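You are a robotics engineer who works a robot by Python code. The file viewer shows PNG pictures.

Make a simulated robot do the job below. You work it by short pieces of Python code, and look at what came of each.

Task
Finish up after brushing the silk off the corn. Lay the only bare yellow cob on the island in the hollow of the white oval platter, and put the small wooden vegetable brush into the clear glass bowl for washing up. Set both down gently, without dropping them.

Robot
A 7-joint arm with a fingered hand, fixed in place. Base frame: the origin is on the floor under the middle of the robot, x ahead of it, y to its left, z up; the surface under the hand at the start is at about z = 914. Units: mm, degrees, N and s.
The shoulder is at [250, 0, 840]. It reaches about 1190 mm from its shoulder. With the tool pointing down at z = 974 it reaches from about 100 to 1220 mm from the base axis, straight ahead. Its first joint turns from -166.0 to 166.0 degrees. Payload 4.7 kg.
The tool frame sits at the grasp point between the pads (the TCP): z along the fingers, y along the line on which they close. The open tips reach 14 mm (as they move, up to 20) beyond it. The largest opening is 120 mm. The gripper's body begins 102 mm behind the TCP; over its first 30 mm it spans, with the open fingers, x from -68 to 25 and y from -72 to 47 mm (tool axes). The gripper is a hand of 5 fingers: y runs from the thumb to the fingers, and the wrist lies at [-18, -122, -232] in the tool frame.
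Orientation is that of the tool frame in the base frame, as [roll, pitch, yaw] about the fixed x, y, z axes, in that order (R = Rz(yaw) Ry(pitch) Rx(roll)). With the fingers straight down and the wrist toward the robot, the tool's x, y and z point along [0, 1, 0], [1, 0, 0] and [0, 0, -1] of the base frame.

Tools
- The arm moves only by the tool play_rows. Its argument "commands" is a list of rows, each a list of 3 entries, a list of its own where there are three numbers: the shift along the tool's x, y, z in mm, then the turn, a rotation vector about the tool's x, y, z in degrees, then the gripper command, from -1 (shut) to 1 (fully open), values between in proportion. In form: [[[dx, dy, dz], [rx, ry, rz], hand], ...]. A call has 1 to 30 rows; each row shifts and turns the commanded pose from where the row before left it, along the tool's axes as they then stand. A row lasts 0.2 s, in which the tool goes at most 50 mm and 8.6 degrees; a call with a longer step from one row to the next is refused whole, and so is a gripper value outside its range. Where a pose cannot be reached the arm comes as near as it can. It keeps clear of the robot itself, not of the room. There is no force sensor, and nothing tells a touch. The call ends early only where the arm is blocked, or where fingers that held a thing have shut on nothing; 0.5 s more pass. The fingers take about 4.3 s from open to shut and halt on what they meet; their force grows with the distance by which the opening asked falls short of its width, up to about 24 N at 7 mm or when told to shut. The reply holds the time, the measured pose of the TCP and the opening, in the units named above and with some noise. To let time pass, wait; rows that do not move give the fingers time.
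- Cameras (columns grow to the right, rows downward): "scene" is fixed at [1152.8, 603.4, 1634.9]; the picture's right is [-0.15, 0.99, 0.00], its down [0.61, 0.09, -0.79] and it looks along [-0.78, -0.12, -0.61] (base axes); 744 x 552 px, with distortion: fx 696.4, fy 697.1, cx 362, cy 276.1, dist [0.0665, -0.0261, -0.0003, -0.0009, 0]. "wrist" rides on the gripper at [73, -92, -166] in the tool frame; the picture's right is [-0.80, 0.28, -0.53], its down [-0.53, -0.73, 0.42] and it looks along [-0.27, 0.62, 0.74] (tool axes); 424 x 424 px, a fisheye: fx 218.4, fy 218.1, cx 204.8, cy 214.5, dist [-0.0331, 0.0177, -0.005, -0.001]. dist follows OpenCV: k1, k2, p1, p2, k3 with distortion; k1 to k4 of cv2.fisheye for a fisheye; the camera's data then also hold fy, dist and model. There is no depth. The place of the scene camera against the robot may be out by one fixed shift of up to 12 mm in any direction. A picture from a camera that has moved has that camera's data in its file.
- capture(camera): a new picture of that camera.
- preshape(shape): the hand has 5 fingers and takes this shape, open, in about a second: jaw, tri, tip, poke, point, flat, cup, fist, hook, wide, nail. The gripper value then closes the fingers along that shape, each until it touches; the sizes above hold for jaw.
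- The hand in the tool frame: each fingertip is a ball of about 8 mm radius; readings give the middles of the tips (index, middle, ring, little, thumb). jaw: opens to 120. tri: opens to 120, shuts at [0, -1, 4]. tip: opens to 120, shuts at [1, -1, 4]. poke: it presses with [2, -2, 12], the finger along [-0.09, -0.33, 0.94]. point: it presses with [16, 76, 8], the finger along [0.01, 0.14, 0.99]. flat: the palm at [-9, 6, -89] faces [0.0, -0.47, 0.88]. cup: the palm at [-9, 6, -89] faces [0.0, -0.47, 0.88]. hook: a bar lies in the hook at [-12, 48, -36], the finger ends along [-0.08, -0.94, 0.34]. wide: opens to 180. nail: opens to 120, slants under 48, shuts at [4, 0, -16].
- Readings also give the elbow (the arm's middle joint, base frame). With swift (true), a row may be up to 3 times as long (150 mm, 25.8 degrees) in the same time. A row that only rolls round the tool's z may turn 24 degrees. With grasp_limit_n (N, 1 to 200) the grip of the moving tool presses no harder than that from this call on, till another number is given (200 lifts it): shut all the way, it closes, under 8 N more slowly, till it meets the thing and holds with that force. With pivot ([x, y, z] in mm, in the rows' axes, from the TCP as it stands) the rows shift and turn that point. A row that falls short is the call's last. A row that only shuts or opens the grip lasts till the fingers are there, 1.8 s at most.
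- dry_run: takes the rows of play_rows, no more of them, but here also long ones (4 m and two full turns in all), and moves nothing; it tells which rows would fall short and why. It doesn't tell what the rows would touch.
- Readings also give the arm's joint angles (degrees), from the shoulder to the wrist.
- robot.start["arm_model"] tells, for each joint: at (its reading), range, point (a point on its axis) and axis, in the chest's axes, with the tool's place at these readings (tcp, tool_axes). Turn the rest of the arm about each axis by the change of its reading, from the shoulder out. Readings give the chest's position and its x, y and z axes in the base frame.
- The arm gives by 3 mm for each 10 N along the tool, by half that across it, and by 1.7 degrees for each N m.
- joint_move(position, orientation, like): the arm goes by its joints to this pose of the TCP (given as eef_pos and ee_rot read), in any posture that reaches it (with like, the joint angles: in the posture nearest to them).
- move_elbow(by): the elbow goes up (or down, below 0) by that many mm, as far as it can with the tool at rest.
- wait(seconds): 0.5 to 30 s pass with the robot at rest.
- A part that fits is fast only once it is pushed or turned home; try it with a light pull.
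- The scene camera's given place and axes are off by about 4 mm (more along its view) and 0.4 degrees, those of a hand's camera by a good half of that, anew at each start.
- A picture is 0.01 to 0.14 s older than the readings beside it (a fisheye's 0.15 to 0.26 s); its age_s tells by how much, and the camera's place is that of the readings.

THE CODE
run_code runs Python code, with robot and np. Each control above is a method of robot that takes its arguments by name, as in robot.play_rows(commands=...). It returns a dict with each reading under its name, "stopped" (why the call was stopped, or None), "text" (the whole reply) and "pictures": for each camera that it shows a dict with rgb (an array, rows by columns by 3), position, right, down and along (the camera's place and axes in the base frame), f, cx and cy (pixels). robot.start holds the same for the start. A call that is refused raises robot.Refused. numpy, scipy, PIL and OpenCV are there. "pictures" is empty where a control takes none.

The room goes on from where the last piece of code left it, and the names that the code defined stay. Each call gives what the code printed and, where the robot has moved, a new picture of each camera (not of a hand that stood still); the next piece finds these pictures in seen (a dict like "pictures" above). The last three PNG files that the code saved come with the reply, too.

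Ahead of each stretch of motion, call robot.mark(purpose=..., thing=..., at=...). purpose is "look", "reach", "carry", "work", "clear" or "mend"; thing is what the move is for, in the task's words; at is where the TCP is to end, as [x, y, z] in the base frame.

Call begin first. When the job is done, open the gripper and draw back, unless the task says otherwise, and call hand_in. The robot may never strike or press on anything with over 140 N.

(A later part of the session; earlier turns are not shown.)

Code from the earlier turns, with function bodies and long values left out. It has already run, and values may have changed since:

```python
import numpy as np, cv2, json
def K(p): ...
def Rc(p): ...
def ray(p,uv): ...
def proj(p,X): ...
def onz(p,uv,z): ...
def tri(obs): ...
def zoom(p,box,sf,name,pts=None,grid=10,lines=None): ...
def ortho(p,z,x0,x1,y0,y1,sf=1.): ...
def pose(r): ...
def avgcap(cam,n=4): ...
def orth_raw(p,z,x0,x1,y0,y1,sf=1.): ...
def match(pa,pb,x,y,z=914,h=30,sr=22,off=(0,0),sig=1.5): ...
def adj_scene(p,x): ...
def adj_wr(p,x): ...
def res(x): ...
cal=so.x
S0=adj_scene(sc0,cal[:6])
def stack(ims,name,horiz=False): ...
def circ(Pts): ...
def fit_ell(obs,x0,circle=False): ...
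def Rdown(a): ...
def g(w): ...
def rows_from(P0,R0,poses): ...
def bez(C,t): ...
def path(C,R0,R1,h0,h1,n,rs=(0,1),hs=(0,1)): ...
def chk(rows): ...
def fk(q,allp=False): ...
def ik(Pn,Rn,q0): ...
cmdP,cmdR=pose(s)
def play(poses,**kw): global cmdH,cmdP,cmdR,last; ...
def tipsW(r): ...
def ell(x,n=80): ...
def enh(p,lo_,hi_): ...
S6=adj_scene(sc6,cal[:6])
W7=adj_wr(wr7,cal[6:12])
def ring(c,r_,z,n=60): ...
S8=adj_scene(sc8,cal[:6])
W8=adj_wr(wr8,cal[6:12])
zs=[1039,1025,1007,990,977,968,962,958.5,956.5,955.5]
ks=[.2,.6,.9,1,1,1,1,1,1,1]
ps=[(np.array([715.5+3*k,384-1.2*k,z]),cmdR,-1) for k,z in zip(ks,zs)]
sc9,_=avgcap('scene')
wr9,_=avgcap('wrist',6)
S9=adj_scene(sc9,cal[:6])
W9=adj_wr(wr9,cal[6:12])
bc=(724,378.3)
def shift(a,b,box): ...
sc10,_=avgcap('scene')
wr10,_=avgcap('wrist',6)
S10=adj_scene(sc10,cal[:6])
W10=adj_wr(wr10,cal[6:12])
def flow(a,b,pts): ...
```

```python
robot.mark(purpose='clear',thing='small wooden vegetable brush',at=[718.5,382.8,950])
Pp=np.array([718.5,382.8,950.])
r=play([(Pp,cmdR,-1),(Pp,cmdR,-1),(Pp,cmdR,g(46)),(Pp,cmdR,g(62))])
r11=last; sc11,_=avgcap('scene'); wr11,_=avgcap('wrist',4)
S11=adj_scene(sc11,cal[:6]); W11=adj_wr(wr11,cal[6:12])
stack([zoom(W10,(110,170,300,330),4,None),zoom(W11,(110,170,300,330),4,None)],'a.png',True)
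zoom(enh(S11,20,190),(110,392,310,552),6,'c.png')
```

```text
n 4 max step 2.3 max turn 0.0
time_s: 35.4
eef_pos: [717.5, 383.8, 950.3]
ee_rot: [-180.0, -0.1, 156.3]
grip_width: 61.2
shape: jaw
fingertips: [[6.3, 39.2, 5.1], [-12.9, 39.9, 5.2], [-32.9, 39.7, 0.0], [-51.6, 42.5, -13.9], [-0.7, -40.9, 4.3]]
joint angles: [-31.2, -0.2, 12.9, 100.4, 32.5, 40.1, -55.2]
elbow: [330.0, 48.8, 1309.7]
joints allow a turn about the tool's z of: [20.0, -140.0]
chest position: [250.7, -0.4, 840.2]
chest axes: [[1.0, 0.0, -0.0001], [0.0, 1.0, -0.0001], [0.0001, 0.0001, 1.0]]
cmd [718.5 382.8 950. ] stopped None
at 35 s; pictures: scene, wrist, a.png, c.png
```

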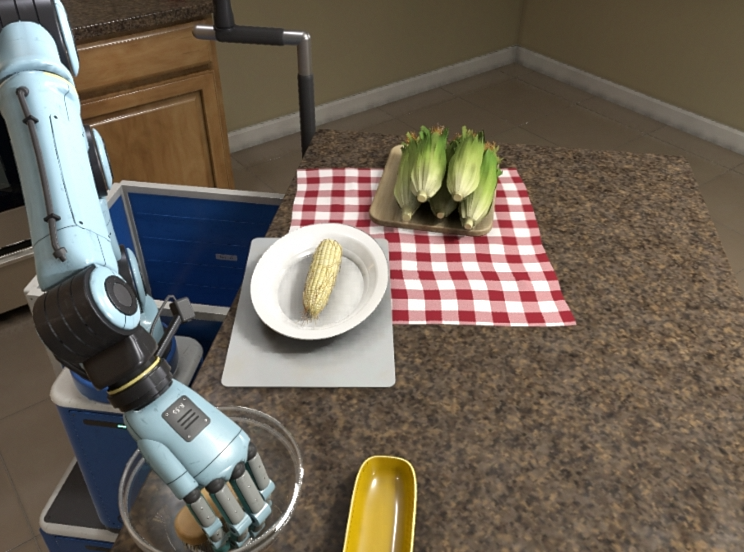

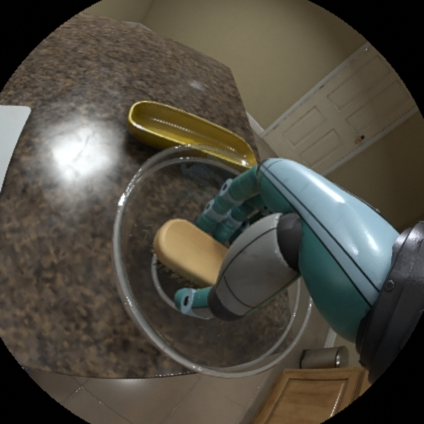

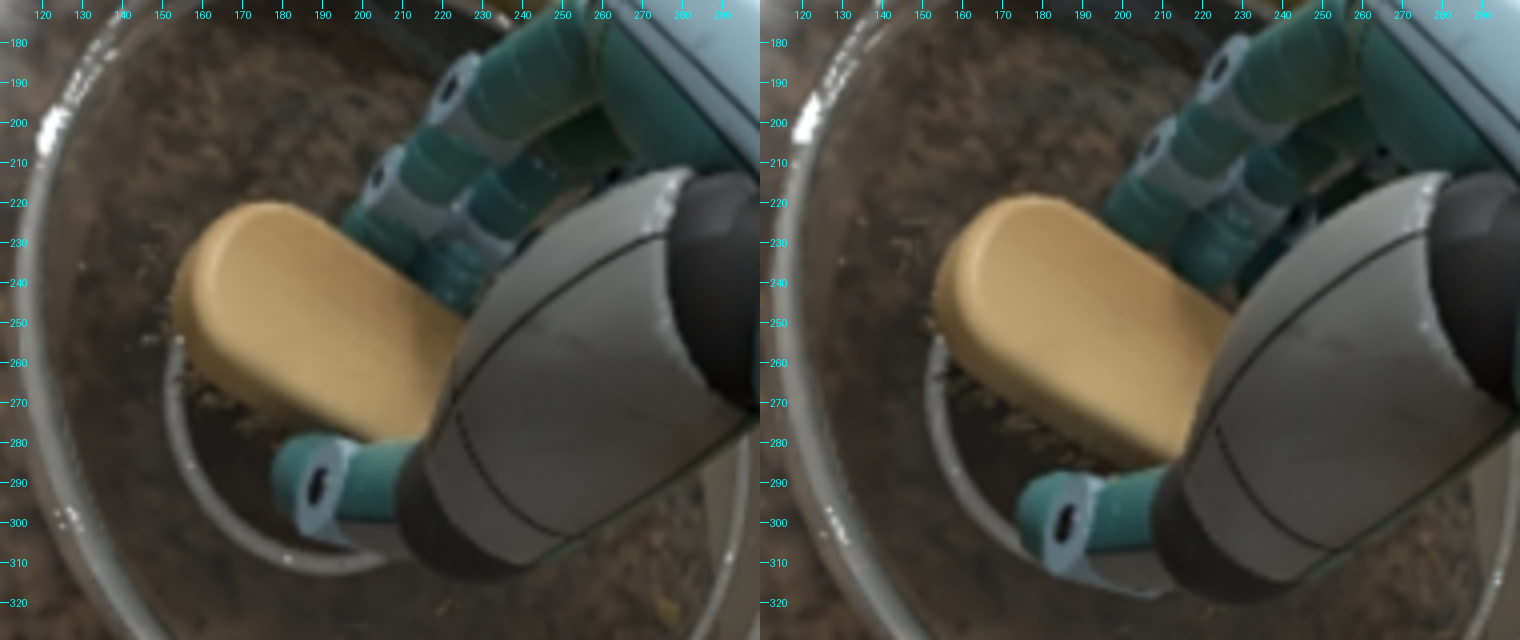

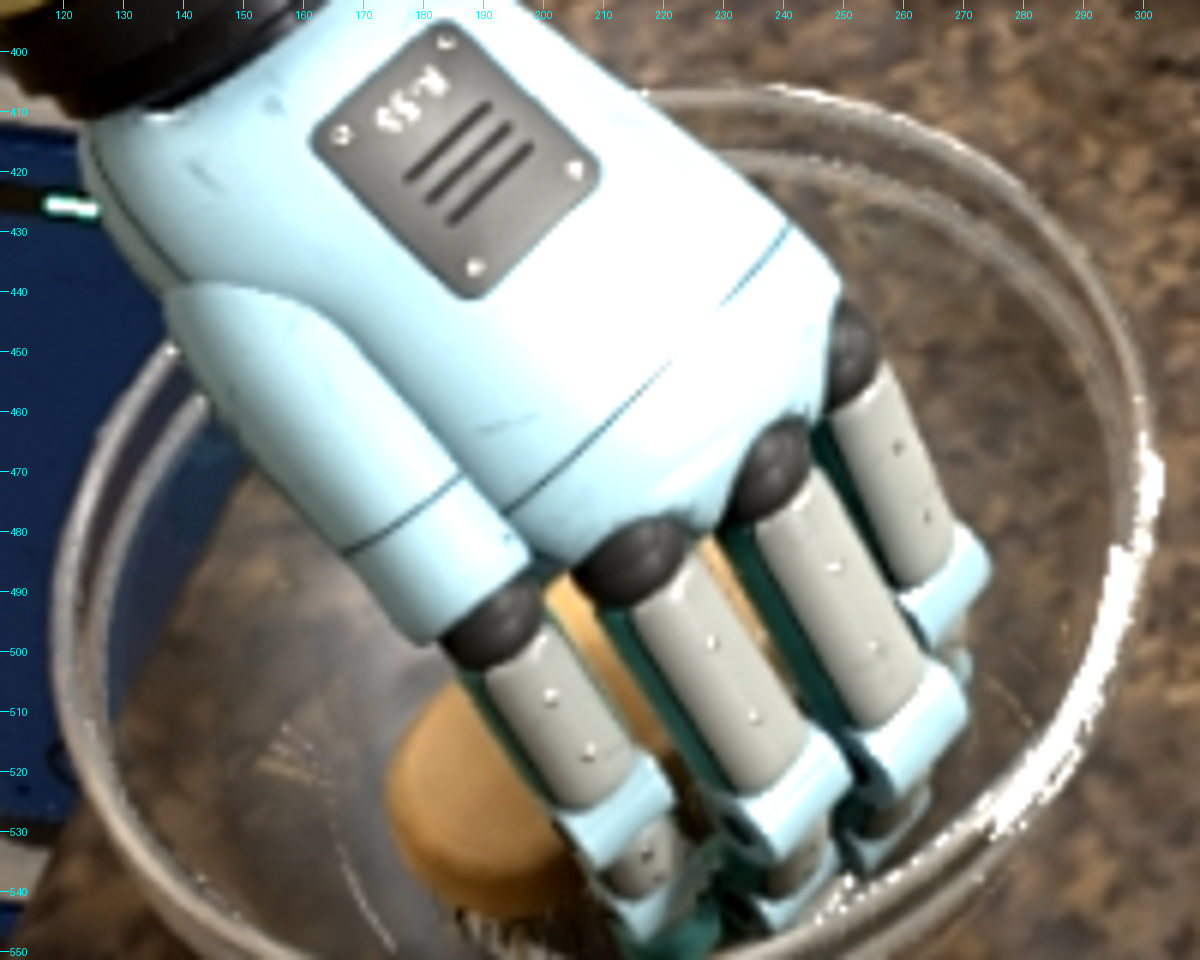

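```python
Pe=[650,390,1190]
robot.mark(purpose='clear',thing='small wooden vegetable brush',at=Pe)
ps=path([cmdP,[718.5,382.8,1060],[718.5,382.8,1120],[718.5,382.8,1160],Pe],cmdR,cmdR,g(62),1,14,hs=(0.43,0.93))
print(np.array([np.r_[p[0],p[2]] for p in ps]))
r=play(ps)
sc12,_=avgcap('scene'); S12=adj_scene(sc12,cal[:6])
stack([zoom(S0,(100,110,620,552),1.6,None,grid=0),zoom(S12,(100,110,620,552),1.6,None,grid=0)],'a.png',True)
print('shift px: bowl, platter, mat, dish, tray, cloth',flow(S0,S12,[(298,470),(380,302),(392,383),(365,462),(488,230),(573,322)]))
print('cob since release',flow(S6,S12,[(320,280),(313,312)]))
```

```text
[[ 718.5   382.8   953.37    0.03]
 [ 718.5   382.8   963.29    0.03]
 [ 718.5   382.8   979.28    0.03]
 [ 718.48  382.8  1000.53    0.03]
 [ 718.4   382.81 1025.98    0.03]
 [ 718.03  382.85 1054.34    0.03]
 [ 716.81  382.98 1084.18    0.17]
 [ 713.36  383.34 1113.82    0.31]
 [ 705.28  384.19 1140.93    0.44]
 [ 691.47  385.64 1162.13    0.58]
 [ 675.53  387.32 1176.01    0.72]
 [ 661.92  388.75 1184.26    0.86]
 [ 653.06  389.68 1188.63    1.  ]
 [ 650.    390.   1190.      1.  ]]
n 14 max step 29.9 max turn 0.0
time_s: 38.8
eef_pos: [651.1, 389.5, 1188.3]
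ee_rot: [-180.0, 0.0, 156.3]
grip_width: 113.3
shape: jaw
fingertips: [[7.6, 66.9, 4.1], [-13.0, 68.0, 5.4], [-33.0, 69.5, 0.1], [-50.1, 63.7, -19.7], [-0.3, -69.3, 3.4]]
joint angles: [-36.3, -1.7, 0.9, 84.1, 19.4, 65.0, -33.2]
elbow: [277.5, 17.8, 1331.2]
joints allow a turn about the tool's z of: [120.0, -80.0]
chest position: [250.7, -0.4, 840.2]
chest axes: [[1.0, 0.0, -0.0001], [0.0, 1.0, -0.0001], [0.0001, 0.0001, 1.0]]
cmd [ 650.  390. 1190.] stopped None
shift px: bowl, platter, mat, dish, tray, cloth [[ -0.01   0.02]
 [  0.59  -0.28]
 [-86.96  13.75]
 [  0.04  -0.08]
 [  0.01   0.02]
 [  0.01   0.  ]]
cob since release [[-4.52 23.11]
 [-5.44 -1.85]]
at 41 s; pictures: scene, wrist, a.png
```

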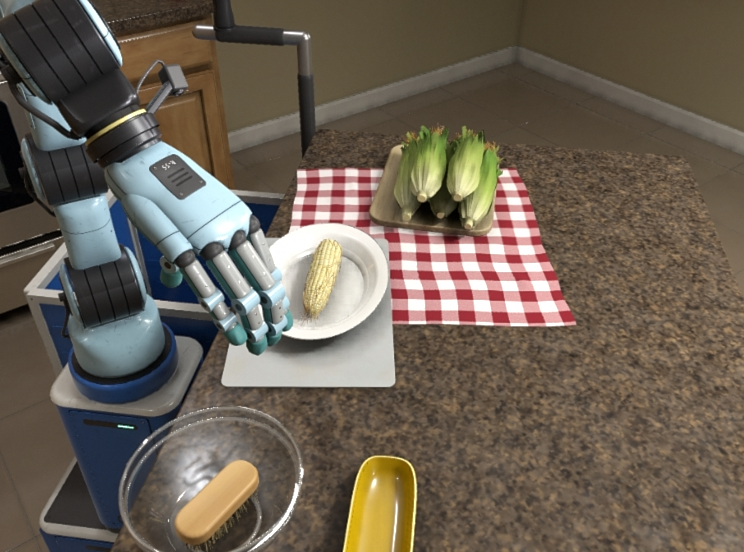

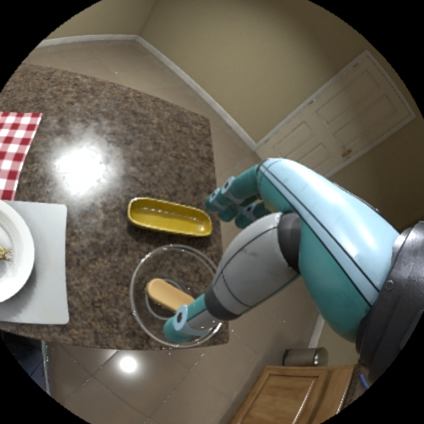

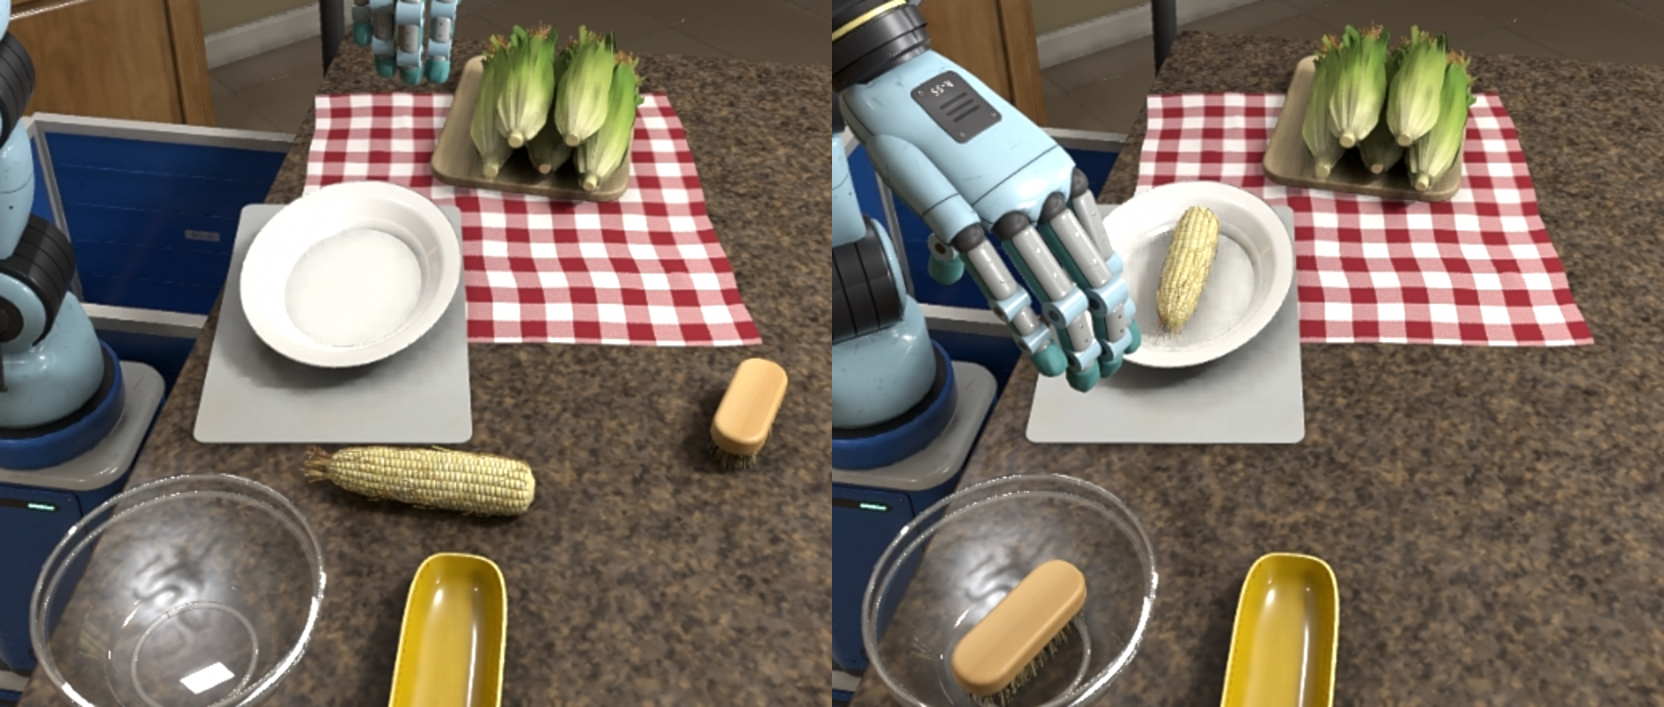

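```python
def tm(a,b,box,sr=6):
    A=cv2.cvtColor(a['rgb'],cv2.COLOR_RGB2GRAY)[box[1]:box[3],box[0]:box[2]]; B=cv2.cvtColor(b['rgb'],cv2.COLOR_RGB2GRAY)[box[1]-sr:box[3]+sr,box[0]-sr:box[2]+sr]
    _,m,_,l=cv2.minMaxLoc(cv2.matchTemplate(B,A,cv2.TM_CCOEFF_NORMED)); return round(m,3),(l[0]-sr,l[1]-sr)
print('mat',tm(S0,S12,(380,368,402,388)),tm(S0,S12,(214,372,236,392)))
print('cob',tm(S6,S12,(302,238,345,322)))
```

```text
mat (0.989, (0, 0)) (0.995, (0, 0))
cob (0.917, (0, 0))
at 41 s; pictures: none, as the robot has not moved
```

Request:
hand_in()

```text
Handed in.
```

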